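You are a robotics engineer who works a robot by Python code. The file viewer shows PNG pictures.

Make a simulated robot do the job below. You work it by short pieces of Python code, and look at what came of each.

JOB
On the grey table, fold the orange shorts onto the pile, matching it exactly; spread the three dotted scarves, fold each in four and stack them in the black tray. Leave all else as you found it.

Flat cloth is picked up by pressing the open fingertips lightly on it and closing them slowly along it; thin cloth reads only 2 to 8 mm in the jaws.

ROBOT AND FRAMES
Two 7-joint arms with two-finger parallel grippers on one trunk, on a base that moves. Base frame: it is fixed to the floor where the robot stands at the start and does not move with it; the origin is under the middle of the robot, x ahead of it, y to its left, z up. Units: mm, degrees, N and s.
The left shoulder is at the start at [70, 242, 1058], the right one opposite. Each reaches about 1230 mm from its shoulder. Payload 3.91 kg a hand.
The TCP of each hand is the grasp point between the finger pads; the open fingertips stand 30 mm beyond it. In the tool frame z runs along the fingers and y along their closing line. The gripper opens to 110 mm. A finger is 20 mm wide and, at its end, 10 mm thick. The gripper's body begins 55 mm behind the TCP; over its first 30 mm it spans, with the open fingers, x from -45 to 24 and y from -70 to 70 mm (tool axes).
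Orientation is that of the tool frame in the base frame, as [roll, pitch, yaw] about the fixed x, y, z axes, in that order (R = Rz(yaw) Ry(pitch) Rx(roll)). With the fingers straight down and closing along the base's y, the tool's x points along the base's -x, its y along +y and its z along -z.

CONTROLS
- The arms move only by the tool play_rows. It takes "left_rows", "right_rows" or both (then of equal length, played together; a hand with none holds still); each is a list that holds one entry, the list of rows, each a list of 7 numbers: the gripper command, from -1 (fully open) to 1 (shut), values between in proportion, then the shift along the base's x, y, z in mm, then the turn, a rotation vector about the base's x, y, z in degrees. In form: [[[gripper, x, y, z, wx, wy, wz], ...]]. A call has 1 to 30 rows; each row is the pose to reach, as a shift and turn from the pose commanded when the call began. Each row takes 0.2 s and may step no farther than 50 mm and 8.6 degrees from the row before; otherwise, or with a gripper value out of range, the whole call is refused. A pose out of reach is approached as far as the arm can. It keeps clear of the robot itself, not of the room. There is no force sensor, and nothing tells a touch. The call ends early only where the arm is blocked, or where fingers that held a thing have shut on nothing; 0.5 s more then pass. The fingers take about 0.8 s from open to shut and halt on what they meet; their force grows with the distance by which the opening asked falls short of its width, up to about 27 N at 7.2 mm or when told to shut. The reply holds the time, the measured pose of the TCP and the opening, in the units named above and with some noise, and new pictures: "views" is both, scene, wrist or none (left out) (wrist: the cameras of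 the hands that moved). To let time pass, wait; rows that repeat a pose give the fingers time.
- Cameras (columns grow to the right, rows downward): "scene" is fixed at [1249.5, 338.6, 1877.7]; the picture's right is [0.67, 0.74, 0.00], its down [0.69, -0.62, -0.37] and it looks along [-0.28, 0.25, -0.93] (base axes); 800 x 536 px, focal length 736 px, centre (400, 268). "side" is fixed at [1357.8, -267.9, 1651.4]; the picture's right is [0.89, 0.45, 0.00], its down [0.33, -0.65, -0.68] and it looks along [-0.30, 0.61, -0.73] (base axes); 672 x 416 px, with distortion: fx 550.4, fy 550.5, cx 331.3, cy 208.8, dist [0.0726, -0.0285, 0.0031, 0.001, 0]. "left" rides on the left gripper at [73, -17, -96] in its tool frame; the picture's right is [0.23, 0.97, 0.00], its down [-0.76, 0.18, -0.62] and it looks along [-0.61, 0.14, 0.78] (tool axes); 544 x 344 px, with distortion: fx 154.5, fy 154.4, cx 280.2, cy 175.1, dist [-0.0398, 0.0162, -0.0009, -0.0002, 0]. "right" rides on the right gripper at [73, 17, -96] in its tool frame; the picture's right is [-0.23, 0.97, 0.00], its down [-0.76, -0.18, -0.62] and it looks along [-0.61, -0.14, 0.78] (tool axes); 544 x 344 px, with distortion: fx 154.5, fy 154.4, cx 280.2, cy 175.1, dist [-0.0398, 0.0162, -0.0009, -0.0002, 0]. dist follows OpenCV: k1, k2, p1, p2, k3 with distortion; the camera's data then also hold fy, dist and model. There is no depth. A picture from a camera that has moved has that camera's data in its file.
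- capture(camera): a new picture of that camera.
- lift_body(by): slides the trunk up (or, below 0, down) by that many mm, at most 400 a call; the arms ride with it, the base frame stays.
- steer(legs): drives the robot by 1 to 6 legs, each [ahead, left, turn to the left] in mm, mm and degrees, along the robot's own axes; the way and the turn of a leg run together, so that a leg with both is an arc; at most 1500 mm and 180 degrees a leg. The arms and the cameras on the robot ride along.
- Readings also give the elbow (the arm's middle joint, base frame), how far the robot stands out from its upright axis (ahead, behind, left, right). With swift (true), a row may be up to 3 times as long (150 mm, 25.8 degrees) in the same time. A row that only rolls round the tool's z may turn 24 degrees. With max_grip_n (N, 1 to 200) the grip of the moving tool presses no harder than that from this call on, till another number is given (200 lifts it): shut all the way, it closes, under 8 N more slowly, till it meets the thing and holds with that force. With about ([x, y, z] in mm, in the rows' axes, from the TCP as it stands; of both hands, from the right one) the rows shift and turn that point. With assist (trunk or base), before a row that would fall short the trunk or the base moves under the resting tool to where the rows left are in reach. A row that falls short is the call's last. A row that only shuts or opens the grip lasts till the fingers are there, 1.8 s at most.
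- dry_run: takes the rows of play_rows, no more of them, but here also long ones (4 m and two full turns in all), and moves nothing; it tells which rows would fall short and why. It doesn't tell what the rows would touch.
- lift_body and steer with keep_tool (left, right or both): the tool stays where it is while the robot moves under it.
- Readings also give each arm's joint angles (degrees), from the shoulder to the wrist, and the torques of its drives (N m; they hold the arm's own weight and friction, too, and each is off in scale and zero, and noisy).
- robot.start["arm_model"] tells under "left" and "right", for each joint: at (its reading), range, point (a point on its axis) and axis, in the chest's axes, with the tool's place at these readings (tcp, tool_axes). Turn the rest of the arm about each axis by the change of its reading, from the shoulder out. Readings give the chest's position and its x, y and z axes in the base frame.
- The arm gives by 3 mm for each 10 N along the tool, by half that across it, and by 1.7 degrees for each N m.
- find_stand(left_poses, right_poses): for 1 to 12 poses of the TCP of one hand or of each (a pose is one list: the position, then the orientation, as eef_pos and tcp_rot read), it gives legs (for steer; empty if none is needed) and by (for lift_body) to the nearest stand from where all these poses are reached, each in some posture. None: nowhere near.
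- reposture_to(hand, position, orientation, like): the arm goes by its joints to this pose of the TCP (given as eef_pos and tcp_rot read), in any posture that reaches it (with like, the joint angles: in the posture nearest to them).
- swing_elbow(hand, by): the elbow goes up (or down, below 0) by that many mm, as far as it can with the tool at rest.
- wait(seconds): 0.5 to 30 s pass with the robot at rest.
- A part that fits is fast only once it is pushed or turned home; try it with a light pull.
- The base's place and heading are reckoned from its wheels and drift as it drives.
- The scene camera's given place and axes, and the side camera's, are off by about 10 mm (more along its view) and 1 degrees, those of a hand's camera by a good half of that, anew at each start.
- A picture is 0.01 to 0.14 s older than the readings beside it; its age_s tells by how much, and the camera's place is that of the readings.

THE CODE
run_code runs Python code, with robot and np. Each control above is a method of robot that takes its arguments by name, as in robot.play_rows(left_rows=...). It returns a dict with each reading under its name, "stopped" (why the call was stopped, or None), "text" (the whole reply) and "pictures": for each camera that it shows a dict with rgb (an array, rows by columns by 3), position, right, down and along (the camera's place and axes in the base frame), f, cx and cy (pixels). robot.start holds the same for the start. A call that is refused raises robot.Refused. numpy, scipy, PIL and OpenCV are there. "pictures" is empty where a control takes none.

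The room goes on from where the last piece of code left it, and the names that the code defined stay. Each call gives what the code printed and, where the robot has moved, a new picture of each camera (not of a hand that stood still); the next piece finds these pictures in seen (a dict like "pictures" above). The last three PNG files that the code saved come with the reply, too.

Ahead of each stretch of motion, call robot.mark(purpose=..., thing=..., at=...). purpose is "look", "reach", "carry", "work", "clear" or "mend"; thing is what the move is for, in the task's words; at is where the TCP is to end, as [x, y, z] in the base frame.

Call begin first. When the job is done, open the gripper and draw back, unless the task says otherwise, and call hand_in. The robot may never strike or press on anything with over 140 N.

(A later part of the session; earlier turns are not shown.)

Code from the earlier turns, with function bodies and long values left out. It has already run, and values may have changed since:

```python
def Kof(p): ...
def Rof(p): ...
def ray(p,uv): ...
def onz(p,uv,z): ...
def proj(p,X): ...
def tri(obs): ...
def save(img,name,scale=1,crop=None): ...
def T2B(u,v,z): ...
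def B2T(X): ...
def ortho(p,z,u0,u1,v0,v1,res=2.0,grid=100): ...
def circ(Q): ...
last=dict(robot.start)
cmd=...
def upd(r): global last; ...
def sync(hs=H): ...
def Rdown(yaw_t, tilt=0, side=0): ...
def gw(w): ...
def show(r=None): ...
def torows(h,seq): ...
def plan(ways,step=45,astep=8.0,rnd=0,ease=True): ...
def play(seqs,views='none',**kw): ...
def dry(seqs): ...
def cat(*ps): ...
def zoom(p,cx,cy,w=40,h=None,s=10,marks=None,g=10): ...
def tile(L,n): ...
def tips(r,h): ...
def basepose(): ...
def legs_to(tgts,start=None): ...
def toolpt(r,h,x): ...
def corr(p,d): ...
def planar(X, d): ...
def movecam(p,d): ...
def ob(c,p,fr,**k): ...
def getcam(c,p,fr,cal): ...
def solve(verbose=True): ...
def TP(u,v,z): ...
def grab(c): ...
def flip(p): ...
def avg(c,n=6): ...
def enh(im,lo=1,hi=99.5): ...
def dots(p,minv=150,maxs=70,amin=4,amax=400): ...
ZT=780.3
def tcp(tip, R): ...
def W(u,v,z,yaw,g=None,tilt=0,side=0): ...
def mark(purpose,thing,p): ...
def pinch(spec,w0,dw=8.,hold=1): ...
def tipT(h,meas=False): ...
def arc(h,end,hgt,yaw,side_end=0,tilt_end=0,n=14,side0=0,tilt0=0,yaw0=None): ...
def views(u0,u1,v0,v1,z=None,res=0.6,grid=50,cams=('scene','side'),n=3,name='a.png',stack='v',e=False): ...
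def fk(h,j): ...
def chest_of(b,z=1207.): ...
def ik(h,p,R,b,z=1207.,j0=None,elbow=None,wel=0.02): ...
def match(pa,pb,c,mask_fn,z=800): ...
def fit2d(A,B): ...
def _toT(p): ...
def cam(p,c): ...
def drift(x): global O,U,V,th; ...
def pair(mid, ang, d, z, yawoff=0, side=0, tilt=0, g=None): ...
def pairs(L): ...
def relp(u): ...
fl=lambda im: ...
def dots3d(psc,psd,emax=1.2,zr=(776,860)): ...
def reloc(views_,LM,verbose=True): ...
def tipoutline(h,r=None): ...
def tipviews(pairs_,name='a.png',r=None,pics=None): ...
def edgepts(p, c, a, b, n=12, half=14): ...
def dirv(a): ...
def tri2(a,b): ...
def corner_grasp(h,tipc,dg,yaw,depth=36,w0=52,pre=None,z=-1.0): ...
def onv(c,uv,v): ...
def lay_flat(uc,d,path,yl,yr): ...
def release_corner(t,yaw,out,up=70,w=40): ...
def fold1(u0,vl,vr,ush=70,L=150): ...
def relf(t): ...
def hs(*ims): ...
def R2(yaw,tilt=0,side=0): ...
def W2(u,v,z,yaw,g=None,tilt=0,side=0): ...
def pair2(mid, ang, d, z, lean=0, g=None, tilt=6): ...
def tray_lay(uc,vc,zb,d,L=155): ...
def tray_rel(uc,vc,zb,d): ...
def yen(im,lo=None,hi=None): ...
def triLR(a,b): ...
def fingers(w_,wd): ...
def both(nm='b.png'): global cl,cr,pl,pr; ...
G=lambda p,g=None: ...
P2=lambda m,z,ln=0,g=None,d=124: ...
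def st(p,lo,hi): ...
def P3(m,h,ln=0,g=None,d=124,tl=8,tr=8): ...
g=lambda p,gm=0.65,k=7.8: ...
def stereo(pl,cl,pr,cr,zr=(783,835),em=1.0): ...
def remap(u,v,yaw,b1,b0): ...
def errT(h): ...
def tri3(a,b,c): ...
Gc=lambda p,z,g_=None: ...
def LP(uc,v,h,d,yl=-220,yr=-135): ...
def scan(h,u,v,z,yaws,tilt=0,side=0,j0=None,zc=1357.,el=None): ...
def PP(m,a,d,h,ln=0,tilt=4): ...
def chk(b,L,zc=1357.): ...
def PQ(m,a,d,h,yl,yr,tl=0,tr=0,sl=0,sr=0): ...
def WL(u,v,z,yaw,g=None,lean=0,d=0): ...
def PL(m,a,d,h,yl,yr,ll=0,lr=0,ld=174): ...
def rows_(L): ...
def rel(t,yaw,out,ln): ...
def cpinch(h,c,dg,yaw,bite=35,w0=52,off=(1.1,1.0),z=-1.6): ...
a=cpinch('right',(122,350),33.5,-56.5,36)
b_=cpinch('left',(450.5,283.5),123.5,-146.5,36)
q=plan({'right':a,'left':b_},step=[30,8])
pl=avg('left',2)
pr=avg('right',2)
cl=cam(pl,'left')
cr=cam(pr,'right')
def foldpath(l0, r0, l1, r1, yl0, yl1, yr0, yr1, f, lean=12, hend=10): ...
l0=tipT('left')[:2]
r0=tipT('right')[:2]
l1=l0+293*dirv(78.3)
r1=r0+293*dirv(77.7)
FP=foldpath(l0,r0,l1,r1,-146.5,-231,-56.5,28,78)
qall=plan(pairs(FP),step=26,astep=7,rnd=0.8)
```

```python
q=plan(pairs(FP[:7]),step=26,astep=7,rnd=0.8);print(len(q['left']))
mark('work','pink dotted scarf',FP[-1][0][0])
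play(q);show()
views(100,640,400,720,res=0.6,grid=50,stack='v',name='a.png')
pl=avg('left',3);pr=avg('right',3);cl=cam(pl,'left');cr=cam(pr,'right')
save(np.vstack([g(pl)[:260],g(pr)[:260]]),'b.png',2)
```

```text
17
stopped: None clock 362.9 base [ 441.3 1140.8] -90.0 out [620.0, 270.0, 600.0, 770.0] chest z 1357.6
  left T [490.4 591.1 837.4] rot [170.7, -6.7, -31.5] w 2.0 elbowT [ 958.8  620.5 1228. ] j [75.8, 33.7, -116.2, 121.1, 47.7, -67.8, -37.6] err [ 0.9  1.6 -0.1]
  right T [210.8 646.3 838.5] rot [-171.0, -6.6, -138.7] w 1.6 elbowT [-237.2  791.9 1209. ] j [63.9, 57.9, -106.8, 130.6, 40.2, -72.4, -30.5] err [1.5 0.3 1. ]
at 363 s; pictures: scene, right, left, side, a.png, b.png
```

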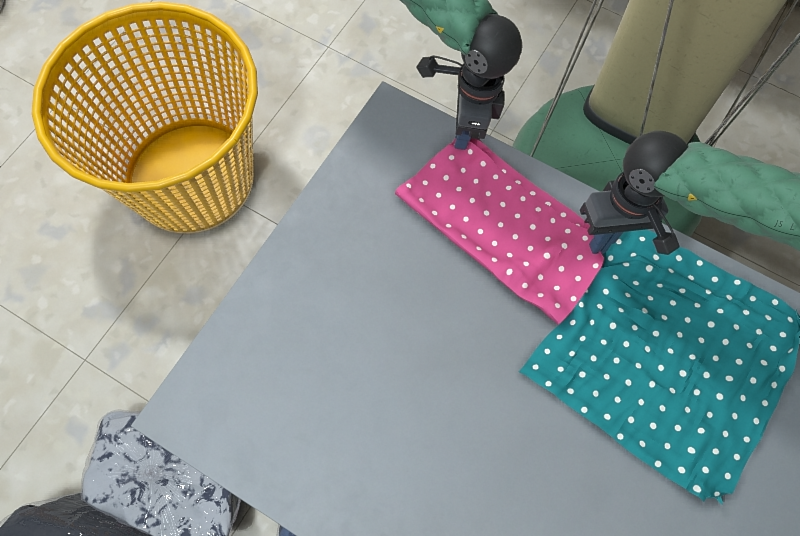

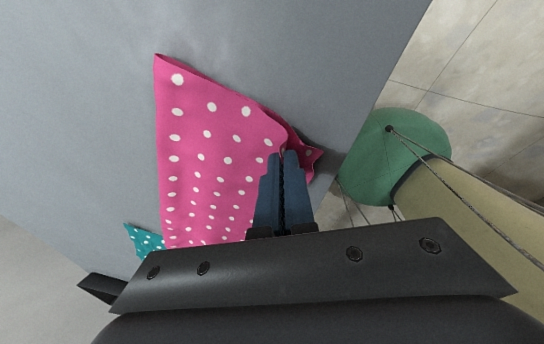

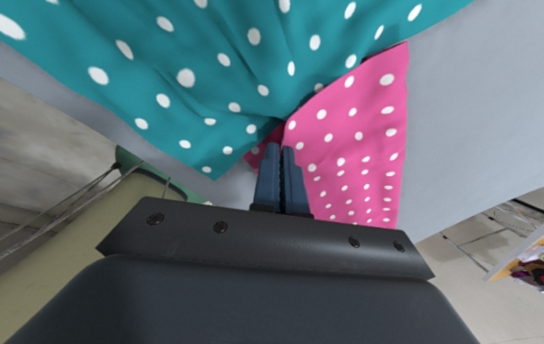

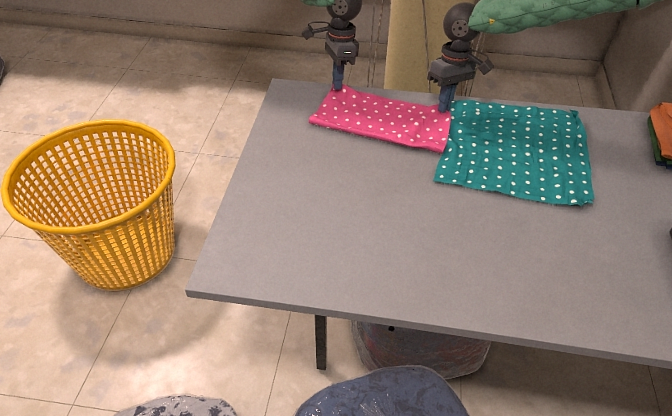

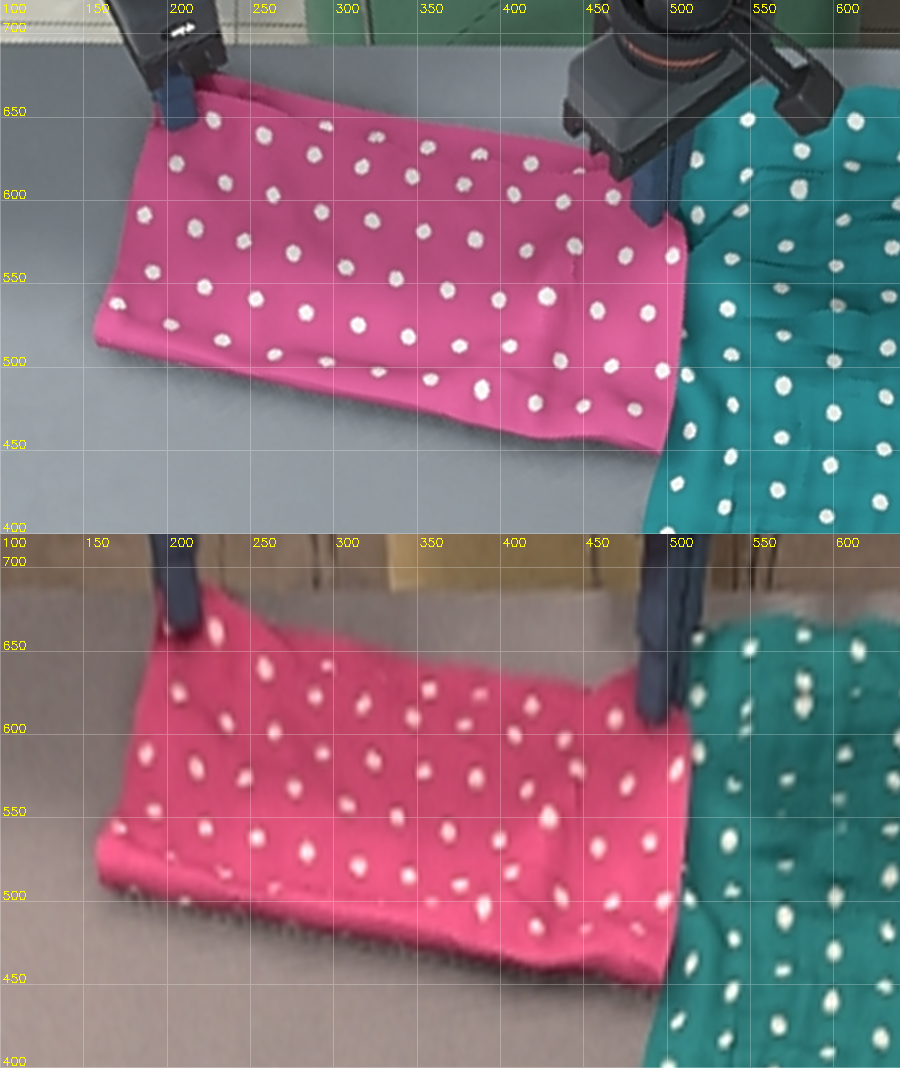

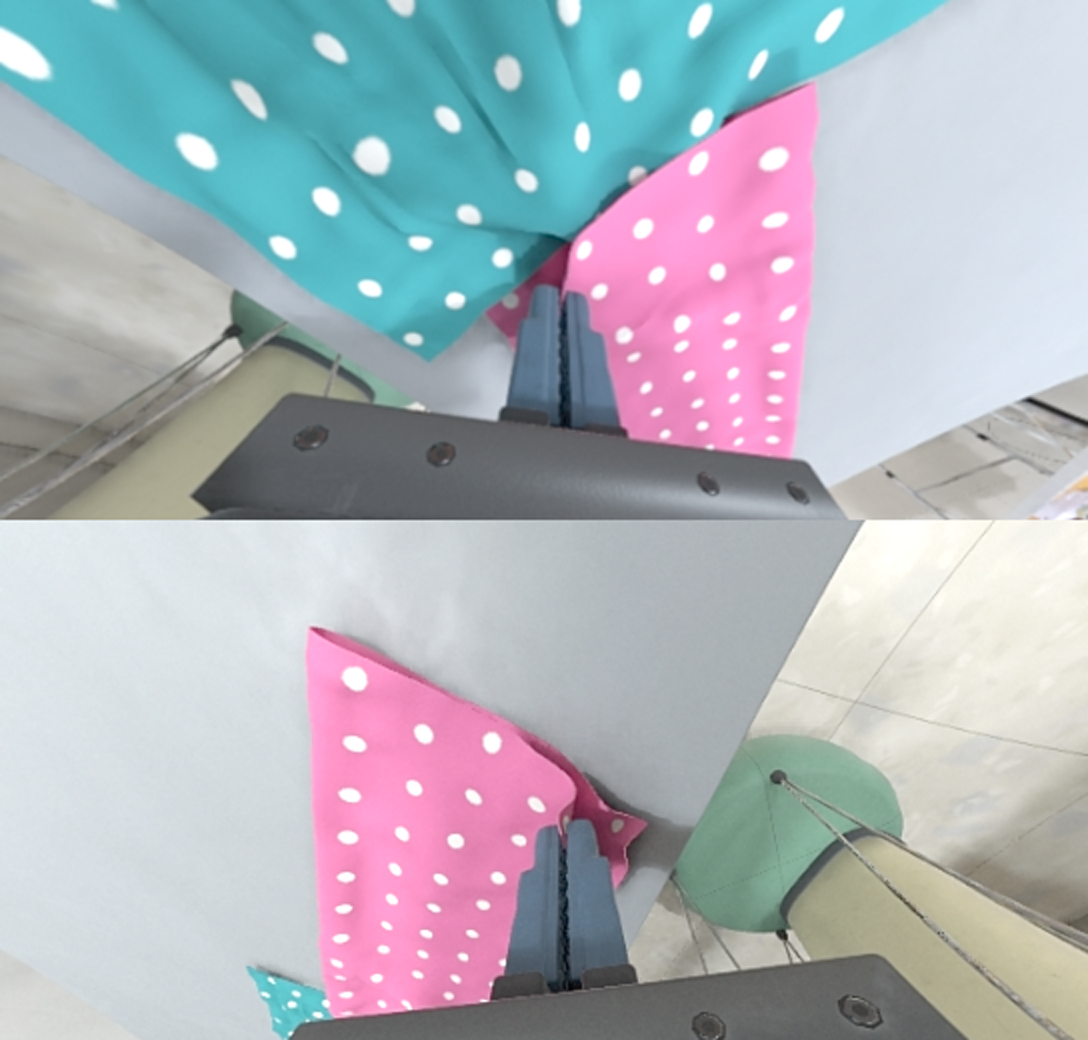

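```python
l1=l0+297*dirv(78.3);r1=r0+296*dirv(77.6)
qa=plan({'left':[WL(*l1,ZT+12,-231,None,12,258)],'right':[WL(*r1,ZT+9,28,None,12,258)]},step=14)
def rel2(t,yaw,out,h,ld,ln=(12,10,7,4),sw=26):
    o=dirv(out)
    return [WL(*(t+o*10),ZT+h,yaw,gw(24),ln[0],ld),WL(*(t+o*12),ZT+h,yaw,gw(26),ln[1],ld),WL(*(t+o*sw),ZT+h+1,yaw,gw(26),ln[2],ld),WL(*(t+o*(sw+6)),ZT+h+30,yaw,gw(34),ln[3],ld)]
Rl,Rr=rel2(l1,-231,39,12,258),rel2(r1,28,118,9,258)
qb={'left':[Rl[0],Rl[1],Rl[1]],'right':[Rr[0],Rr[1],Rr[1]]}
go={'left':Rl[2:]+[W(600,560,ZT+110,-205,gw(52)),W(812,322,ZT+75,-141)],'right':Rr[2:]+[W(280,590,ZT+110,5,gw(52)),W(478,352,ZT+75,-51)]}
ok=dry(cat(qa,qb,go))
if ok:
    play(qa)
    mark('clear','pink dotted scarf',Rl[3][0]);play(qb)
    q=plan(go,step=[15,25,45,45],rnd=0.4)
    mark('reach','teal dotted scarf',q['left'][-1][0])
    play(q);show()
    views(60,900,220,720,res=0.9,grid=50,stack='v',name='a.png')
    pl=avg('left',4);pr=avg('right',4);cl=cam(pl,'left');cr=cam(pr,'right')
    save(hs(ortho(dict(cr,rgb=g(pr)),ZT+2,430,610,310,490,0.3,20),ortho(dict(cl,rgb=g(pl)),ZT+2,720,900,270,450,0.3,20)),'c.png')
```

```text
Traceback (most recent call last):
  File "code167", line 10, in <module>
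    ok=dry(cat(qa,qb,go))
  File "code6", line 47, in dry
    r=robot.dry_run(**{h+'_rows':[torows(h,[q[i] for i in idx])] for h,q in seqs.items()})
                                  ~~~~~~^^^^^^^^^^^^^^^^^^^^^^^
  File "code5", line 24, in torows
    return [[float(g)]+[float(x) for x in (p-c['p'])]+[float(x) for x in (R*c['R'].inv()).as_rotvec(degrees=True)] for p,R,g in seq]
             ~~~~~^^^
TypeError: float() argument must be a string or a real number, not 'NoneType'
at 363 s; pictures: none, as the robot has not moved
```

```python
def fillg(seqs):
    out={}
    for h,q_ in seqs.items():
        g_=cmd[h]['g'];L=[]
        for p,R,gg in q_:
            g_=g_ if gg is None else gg;L.append((p,R,g_))
        out[h]=L
    return out
ok=dry(fillg(cat(qa,qb,go)))
if ok:
    mark('work','pink dotted scarf',qa['left'][-1][0]);play(qa)
    mark('clear','pink dotted scarf',Rl[3][0]);play(qb)
    q=plan(go,step=[15,25,45,45],rnd=0.4)
    mark('reach','teal dotted scarf',q['left'][-1][0])
    play(q);show()
    views(60,900,220,720,res=0.9,grid=50,stack='v',name='a.png')
    pl=avg('left',4);pr=avg('right',4);cl=cam(pl,'left');cr=cam(pr,'right')
    save(hs(ortho(dict(cr,rgb=g(pr)),ZT+2,430,610,310,490,0.3,20),ortho(dict(cl,rgb=g(pl)),ZT+2,720,900,270,450,0.3,20)),'c.png')
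```

```text
dry: every row is in reach
stopped: None clock 369.5 base [ 441.3 1140.7] -90.0 out [880.0, 270.0, 730.0, 480.0] chest z 1356.4
  left T [813.4 322.5 885.4] rot [-179.9, -0.2, 55.3] w 51.6 elbowT [1080.4  704.7 1286. ] j [80.6, 50.3, -106.0, 88.8, 83.5, -66.6, -10.2] err [1.2 0.9 0.1]
  right T [479.1 352.2 885.7] rot [-180.0, 0.0, 145.2] w 51.6 elbowT [  38.   593.5 1161. ] j [67.5, 21.5, -88.0, 86.9, 68.9, -82.3, 27.6] err [1.  0.5 0.4]
at 370 s; pictures: scene, right, left, side, a.png, c.png
```

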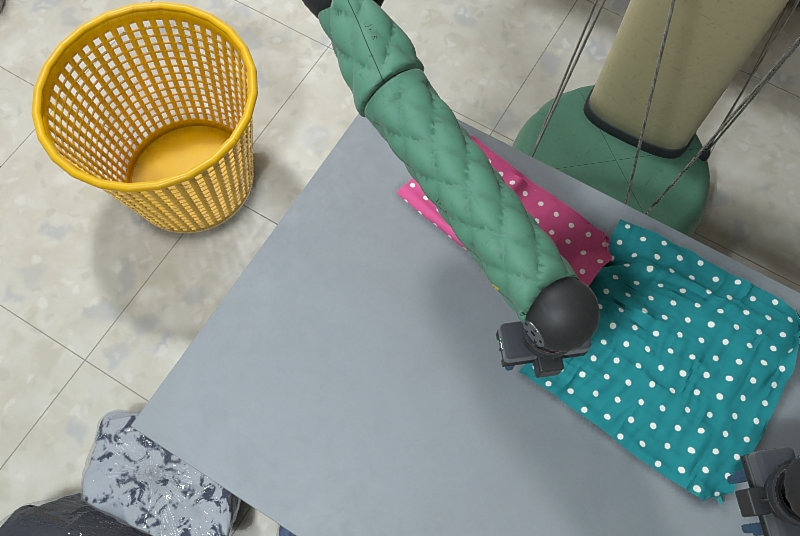

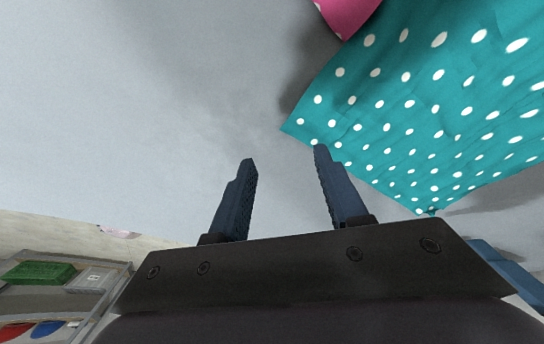

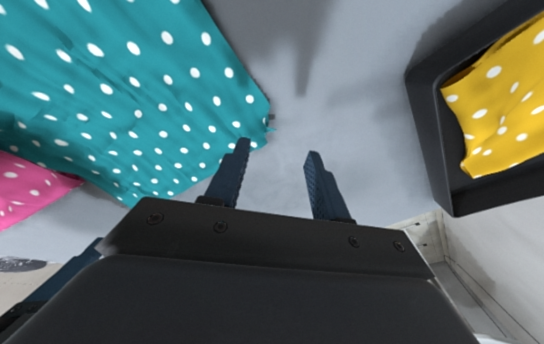

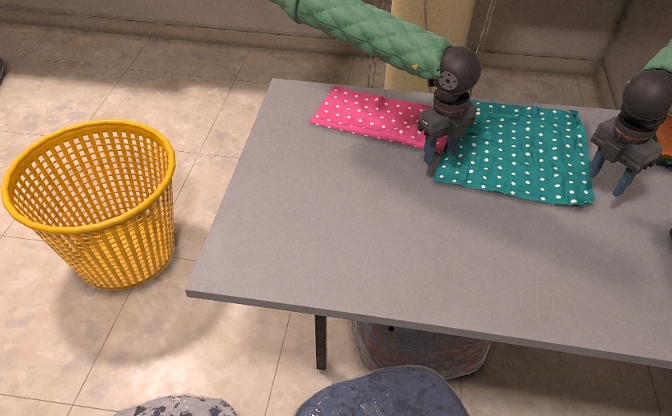

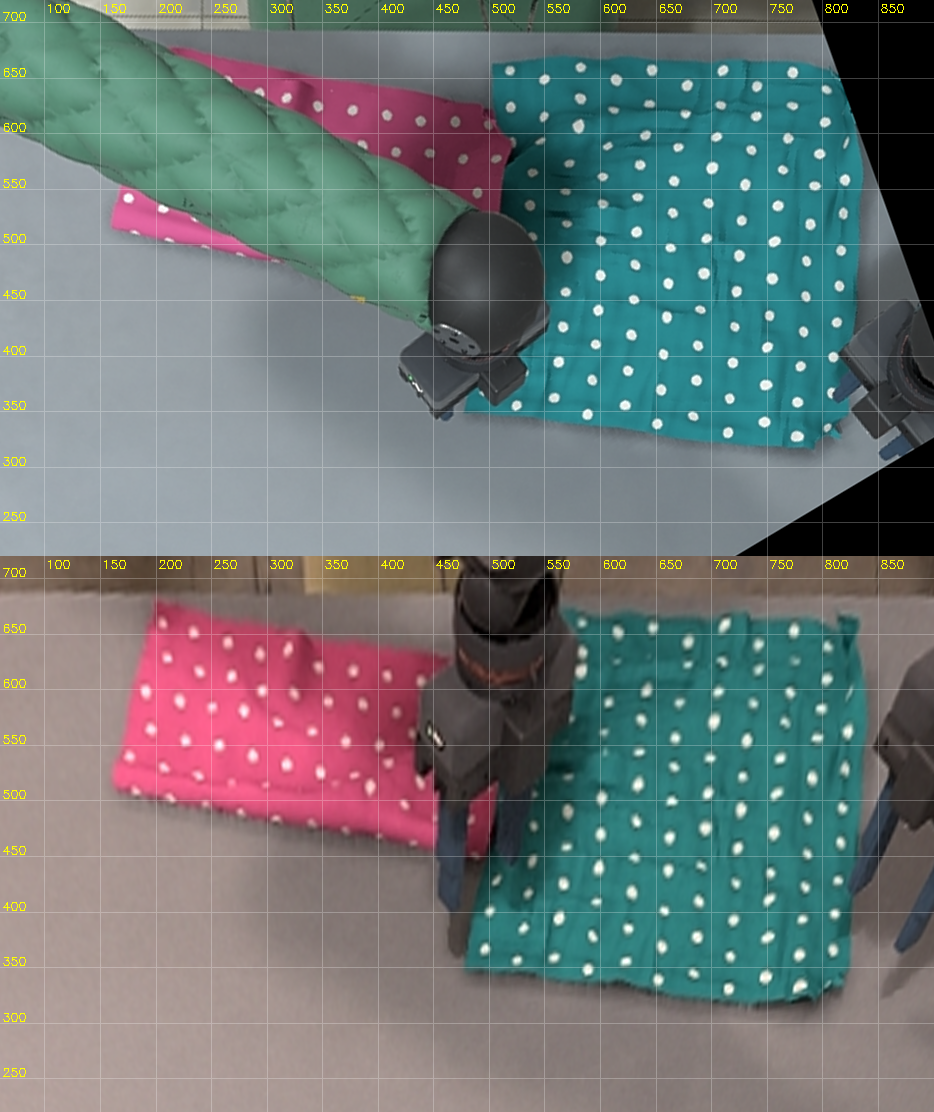

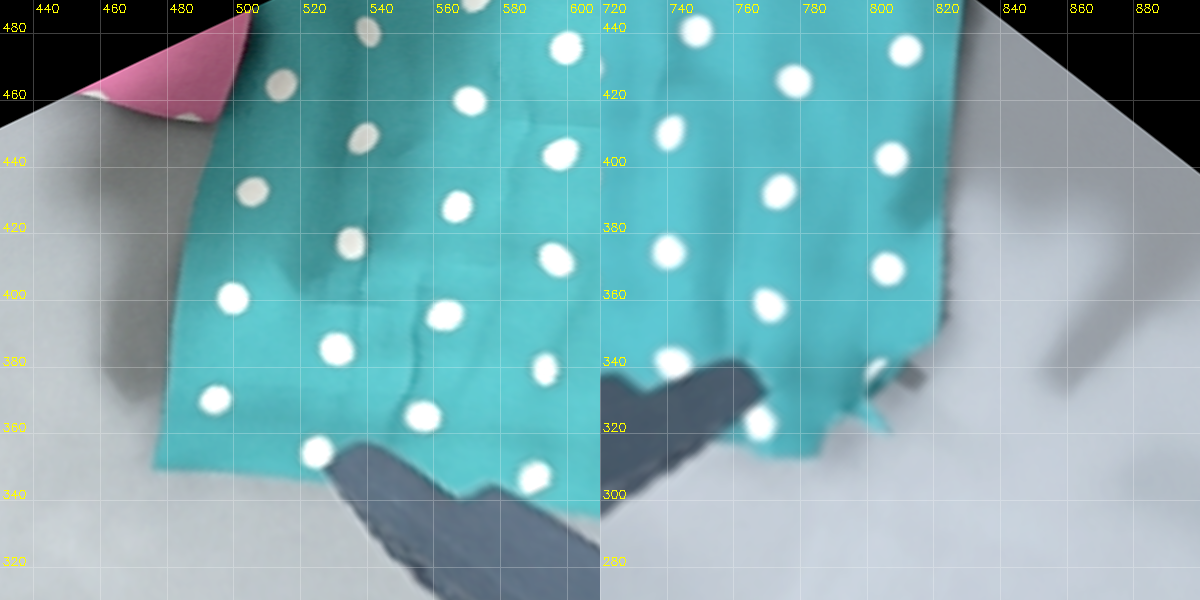

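```python
a=cpinch('right',(476,349),40,-50,36,off=(1.5,0.5));b_=cpinch('left',(820.5,312),129,-141,42,off=(1.3,1.0))
print(fingers(a[1],52),fingers(b_[1],52))
q=plan({'right':a,'left':b_},step=[30,8])
mark('reach','teal dotted scarf',q['left'][-1][0])
play(q);print(errT('left'),errT('right'))
pl=avg('left',2);pr=avg('right',2);cl=cam(pl,'left');cr=cam(pr,'right')
save(hs(zoom(g(pl),280,150,130,100,s=6),zoom(g(pr),280,160,130,100,s=6)),'a.png')
```

```text
[array([462.2, 338.2, 778.2]), array([502.1, 371.6, 779.2])] [array([792.8, 343.6, 779.2]), array([825.5, 303.2, 778.2])]
[1.9 0.6 2.7] [1.4 0.4 2.5]
at 371 s; pictures: scene, right, left, side, a.png
```

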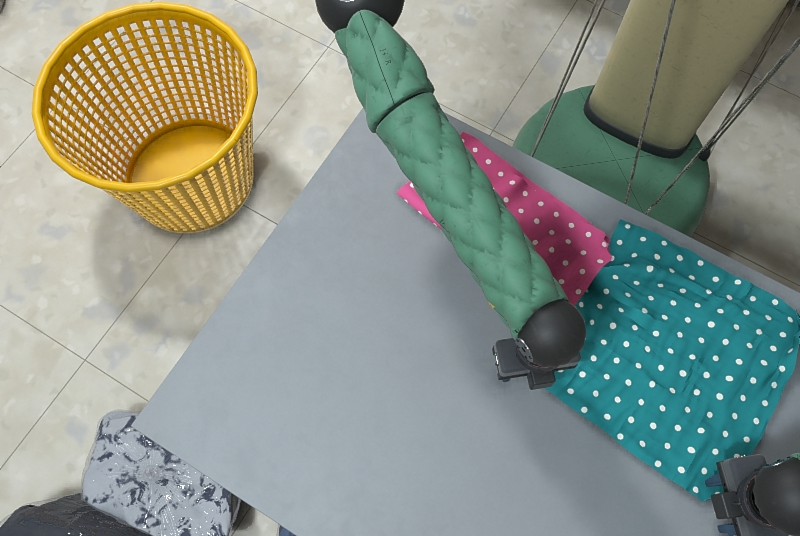

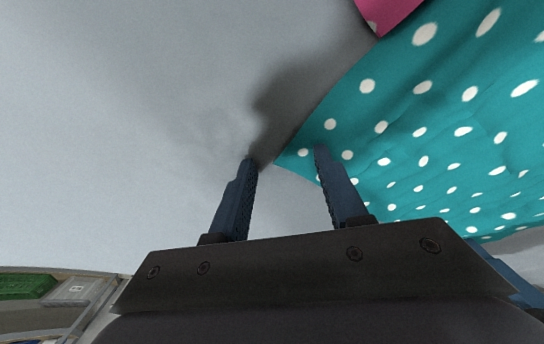

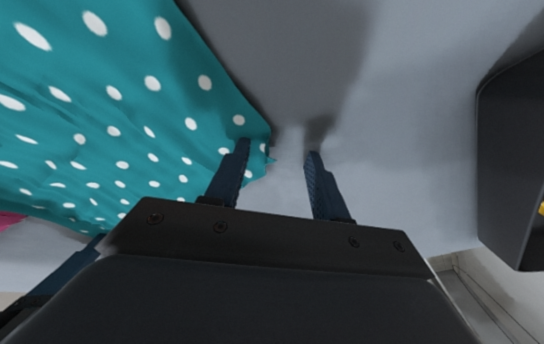

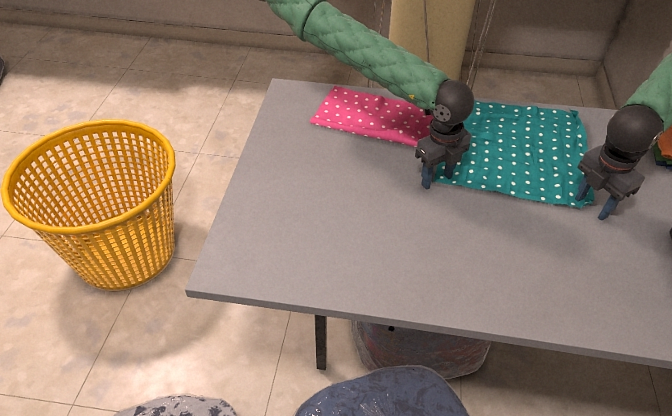

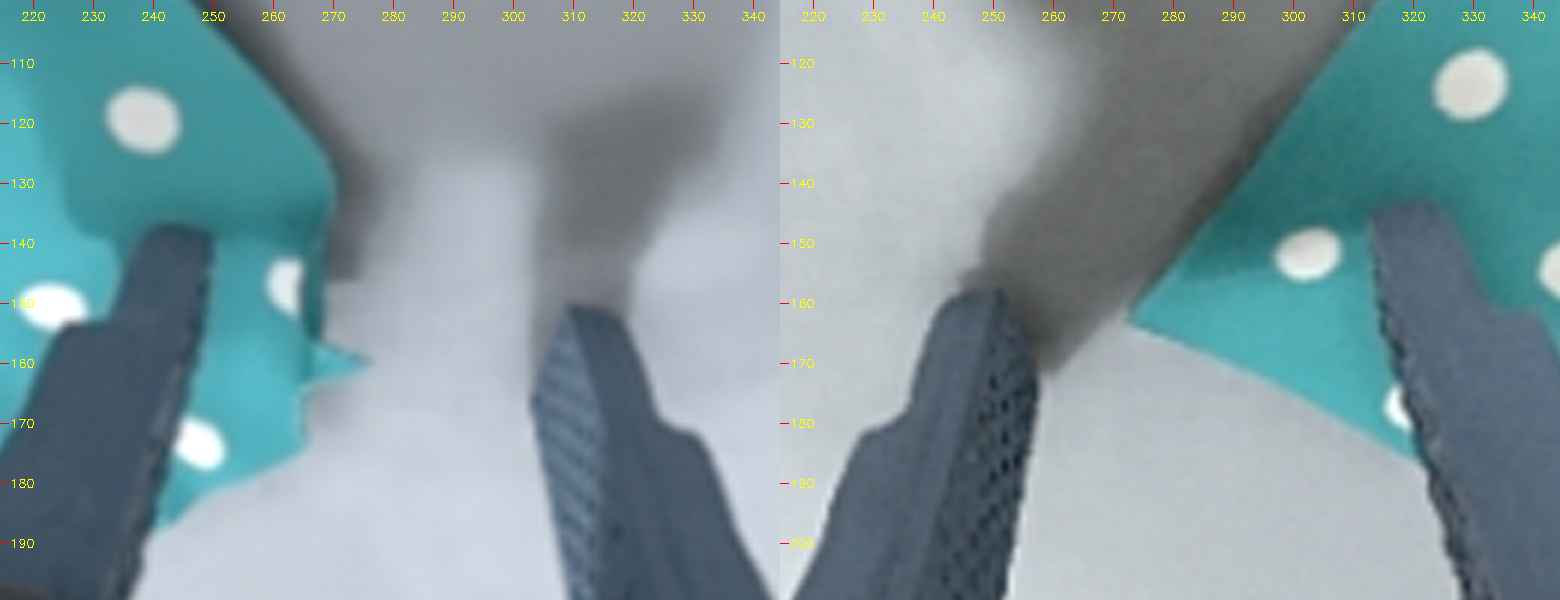

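```python
play(pinch({'left':dirv(129),'right':dirv(40)},52,dw=7))
print(last['left_grip_width'],last['right_grip_width'],tipT('left'),tipT('right'))
l0=tipT('left')[:2];r0=tipT('right')[:2]
l1=np.array([810.5,629]);r1=np.array([521.5,641]);print(np.linalg.norm(l0-r0),np.linalg.norm(l1-r1))
FP=foldpath(l0,r0,l1,r1,-141,-223,-50,38,87)
qall=plan(pairs(FP),step=26,astep=7,rnd=0.8);dry(qall)
pl=avg('left',2);pr=avg('right',2);cl=cam(pl,'left');cr=cam(pr,'right')
save(hs(zoom(g(pl),280,150,130,100,s=6),zoom(g(pr),280,160,130,100,s=6)),'a.png')
```

```text
1.8 1.8 [794.7 341.3 778.7] [499.8 369.7 778.7]
296.24181842997285 289.2490276561012
dry: every row is in reach
at 373 s; pictures: scene, right, left, side, a.png
```

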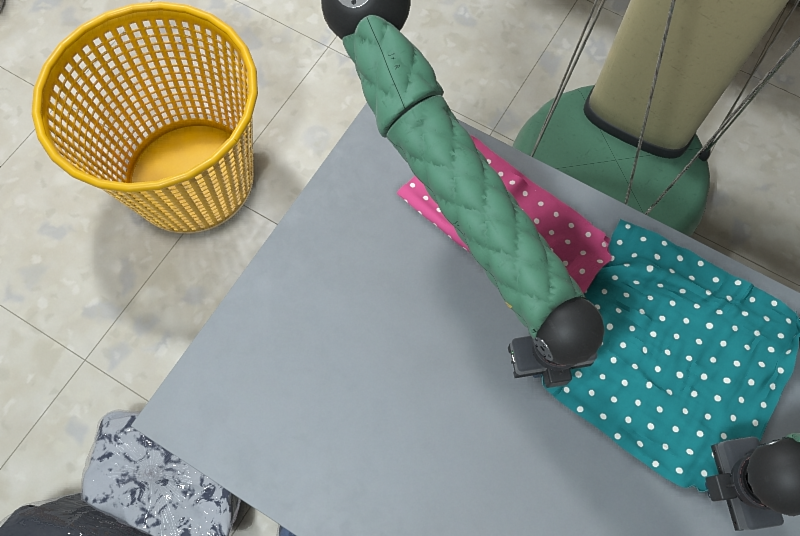

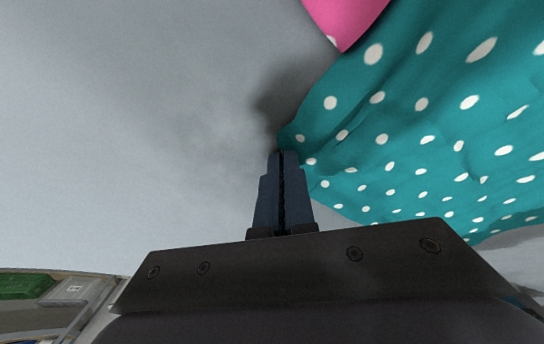

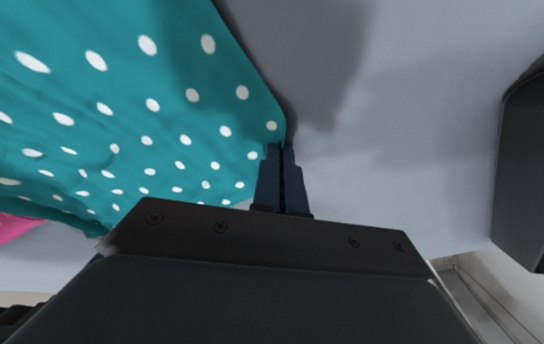

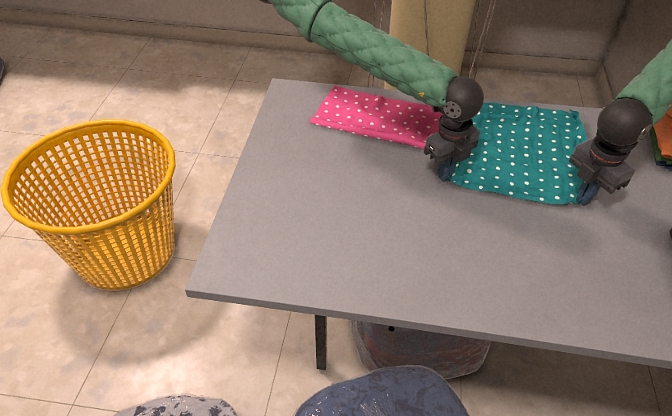

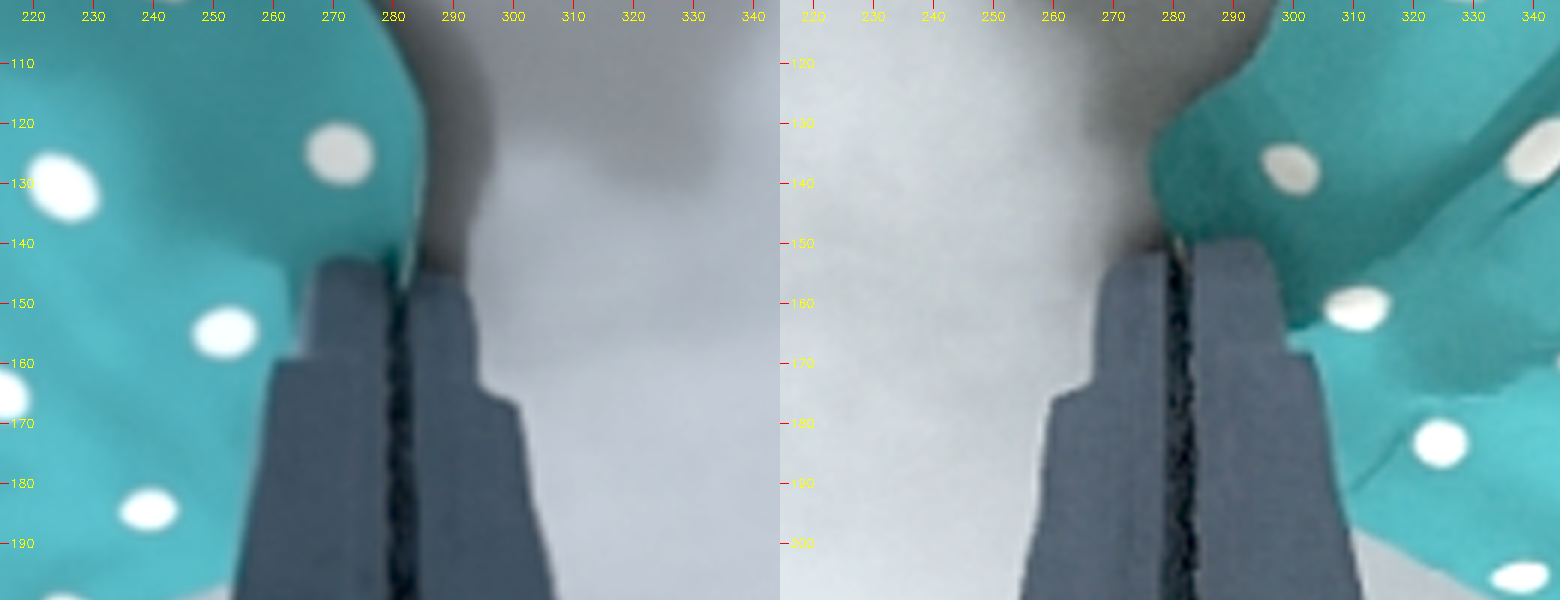

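```python
q=plan(pairs(FP[:7]),step=26,astep=7,rnd=0.8);print(len(q['left']))
mark('work','teal dotted scarf',FP[-1][0][0])
play(q);show()
views(380,920,400,720,res=0.6,grid=50,stack='v',name='a.png')
pl=avg('left',3);pr=avg('right',3);cl=cam(pl,'left');cr=cam(pr,'right')
save(np.vstack([g(pl)[:260],g(pr)[:260]]),'b.png',2)
```

```text
16
stopped: None clock 376.9 base [ 441.3 1140.8] -90.0 out [650.0, 270.0, 840.0, 480.0] chest z 1356.2
  left T [811.5 622.8 837.4] rot [170.9, -7.0, -23.5] w 1.8 elbowT [1186.1  869.6 1291. ] j [76.9, 70.5, -119.8, 126.8, 45.1, -56.1, -57.5] err [1.1 1.2 1.1]
  right T [522.3 634.8 836. ] rot [-171.2, -6.7, -129.0] w 1.6 elbowT [  47.4  589.7 1163. ] j [69.5, 20.3, -110.3, 117.6, 48.2, -79.7, -18.3] err [ 1.4  0.5 -0.3]
at 377 s; pictures: scene, right, left, side, a.png, b.png
```

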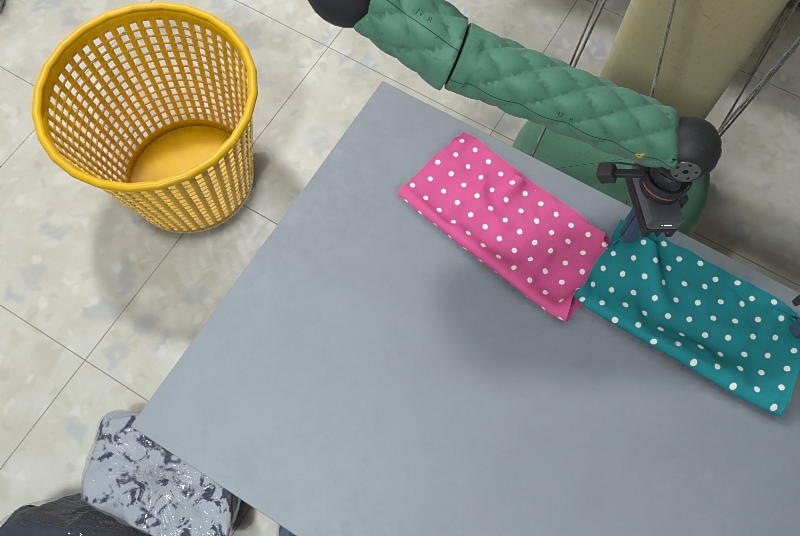

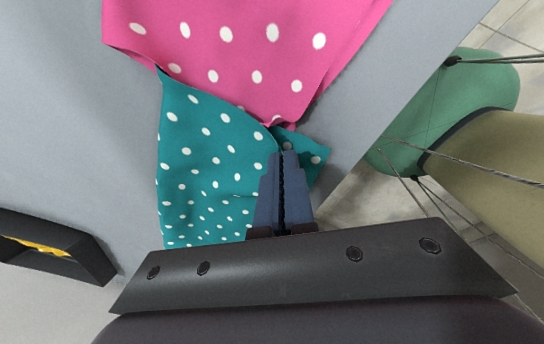

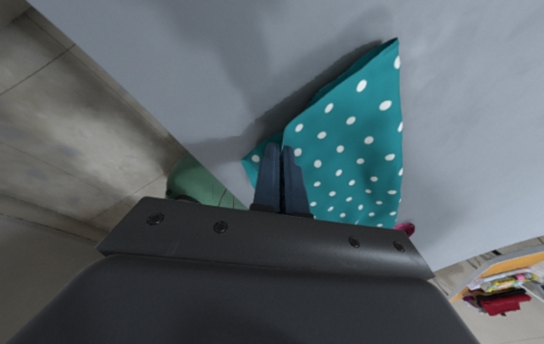

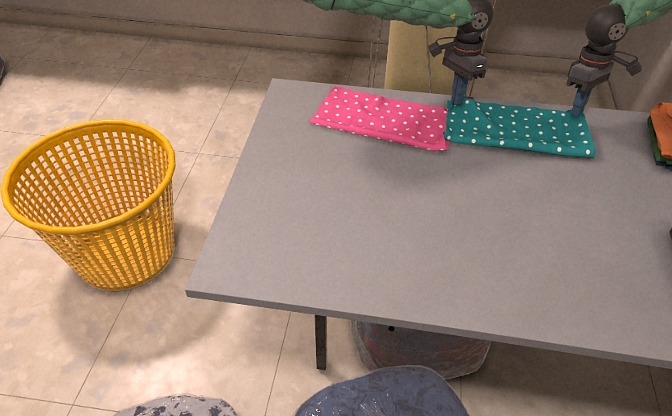

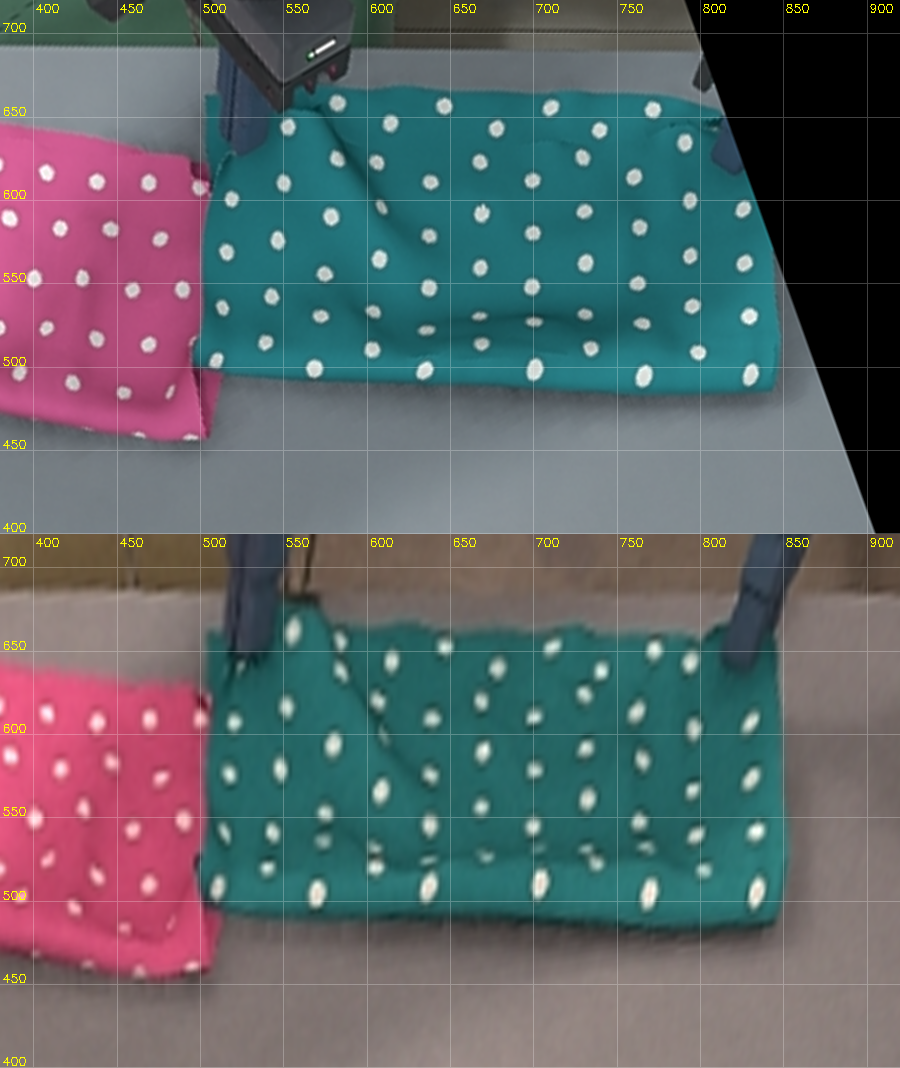

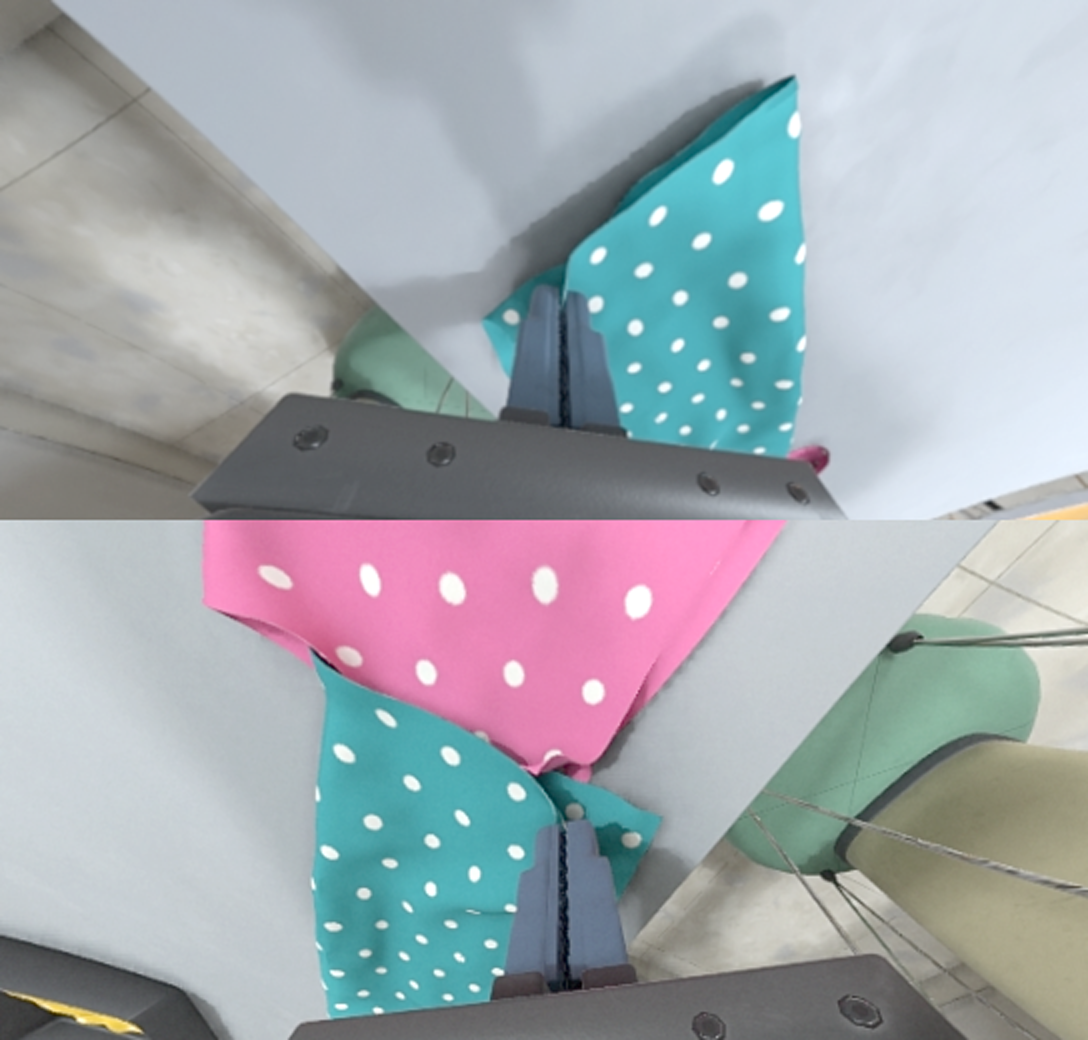

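```python
l1=np.array([812.5,632]);r1=np.array([519.5,643])
qa=plan({'left':[WL(*l1,ZT+10,-223,None,12,267)],'right':[WL(*r1,ZT+9,38,None,12,267)]},step=14)
Rl,Rr=rel2(l1,-223,47,10,267),rel2(r1,38,128,9,267)
qb={'left':[Rl[0],Rl[1],Rl[1]],'right':[Rr[0],Rr[1],Rr[1]]}
sc=avg('scene',5);sd=avg('side',5)
save(np.vstack([ortho(cam(sc,'scene'),ZT+6,130,560,430,700,0.35,50),ortho(cam(sd,'side'),ZT+6,130,560,430,700,0.35,50)]),'a.png')
```

```text
at 377 s; pictures: a.png
```

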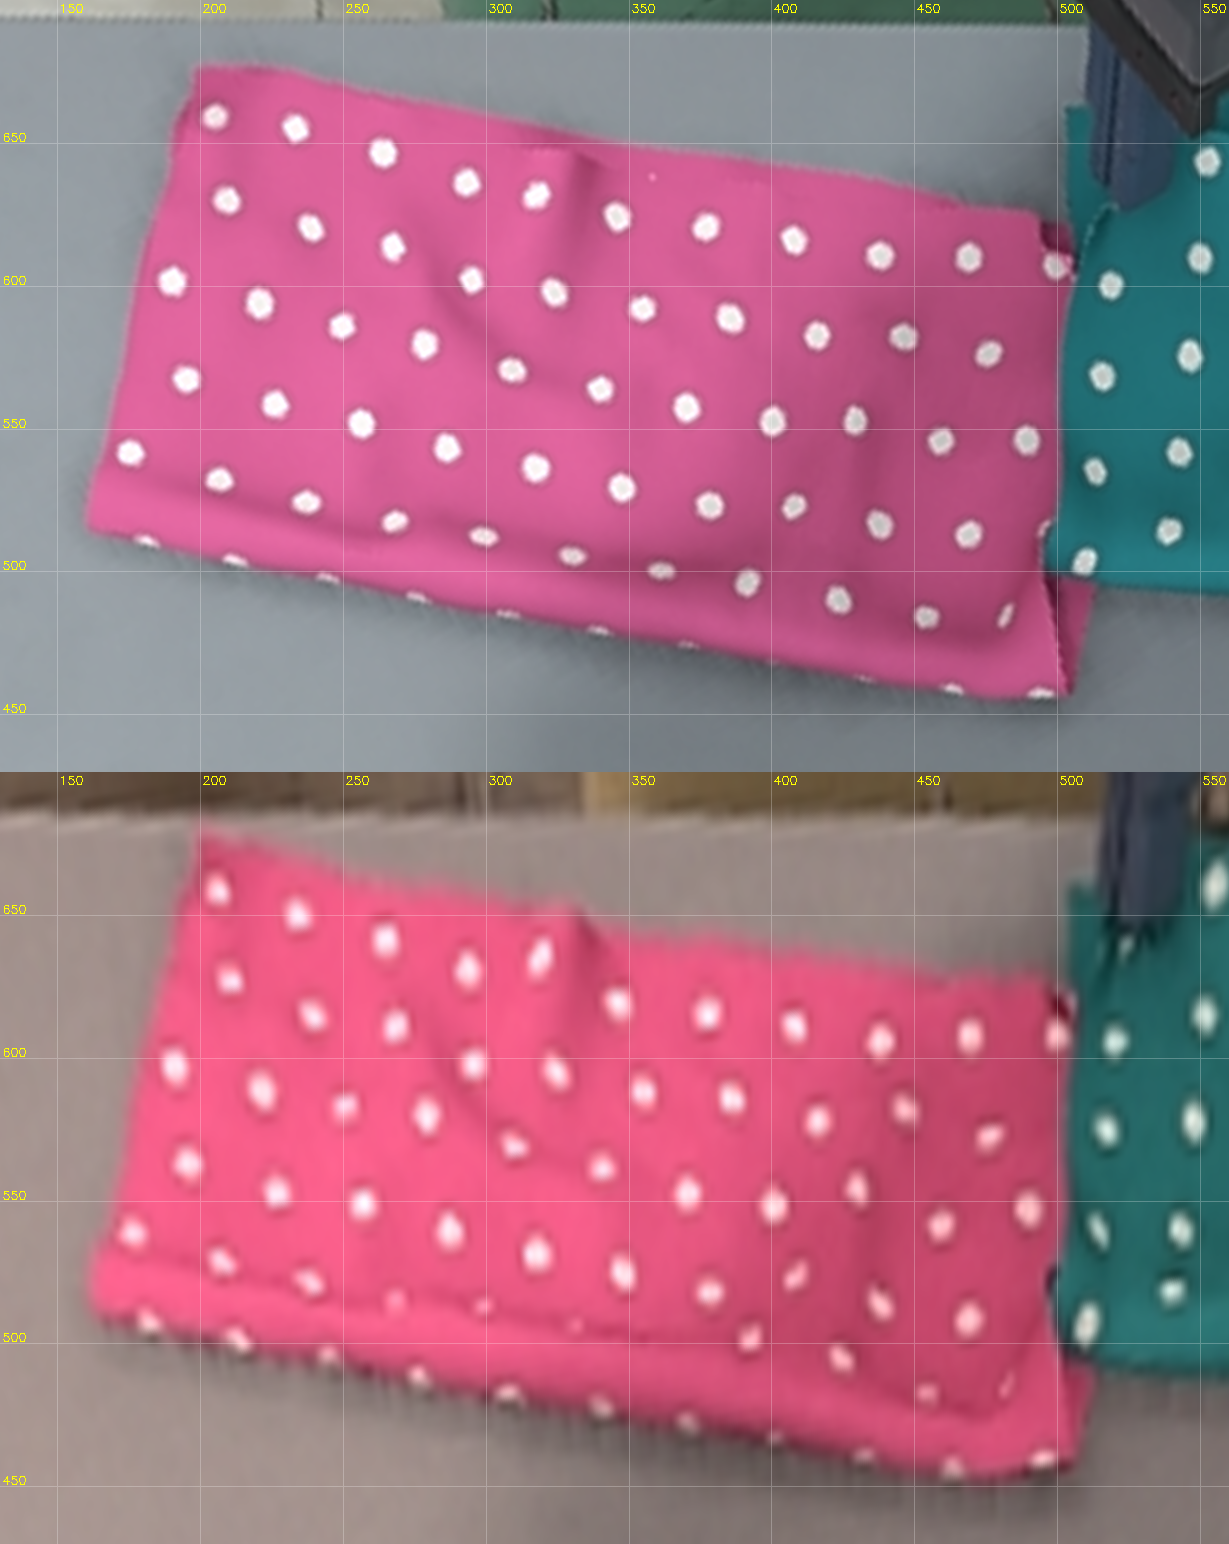

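```python
M0=np.array([348,581.])-[1.2,0.8]
pre=pair2(M0,81.5,102,ZT+60,0,gw(54),8)
go={'left':Rl[2:]+[W(720,640,ZT+110,-190,gw(54)),W(440,650,ZT+100,-110,None,6),pre[0]],'right':Rr[2:]+[W(470,620,ZT+110,50,gw(54)),W(350,520,ZT+95,76,None,6),pre[1]]}
dn=pair2(M0,81.5,102,ZT,0,gw(54),8)
ok=dry(fillg(cat(qa,qb,go,pairs([dn]))))
if ok:
    mark('work','teal dotted scarf',qa['left'][-1][0]);play(qa)
    mark('clear','teal dotted scarf',Rl[3][0]);play(qb)
    q=plan(go,step=[15,25,45,45,35],rnd=0.4)
    mark('reach','pink dotted scarf',q['left'][-1][0])
    play(q);show()
    views(100,920,400,720,res=0.6,grid=50,stack='v',name='a.png')
    pl=avg('left',4);pr=avg('right',4);cl=cam(pl,'left');cr=cam(pr,'right')
    save(np.vstack([g(pl)[:260],g(pr)[:260]]),'b.png',2)
```

```text
dry: every row is in reach
stopped: None clock 384.9 base [ 441.3 1140.7] -90.0 out [730.0, 270.0, 490.0, 640.0] chest z 1357.2
  left T [356.3 635.9 869.7] rot [-180.0, 7.9, 97.8] w 53.8 elbowT [ 857.8  624.1 1104. ] j [60.9, 22.3, -97.4, 118.9, 49.1, -87.7, 90.9] err [ 1.   1.4 -0.3]
  right T [339.4 525.7 870.1] rot [179.9, 8.1, -82.4] w 53.6 elbowT [-104.9  635.4 1264. ] j [79.6, 38.1, -111.2, 111.4, 79.2, -68.6, -95.8] err [0.7 0.2 0.1]
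at 385 s; pictures: scene, right, left, side, a.png, b.png
```

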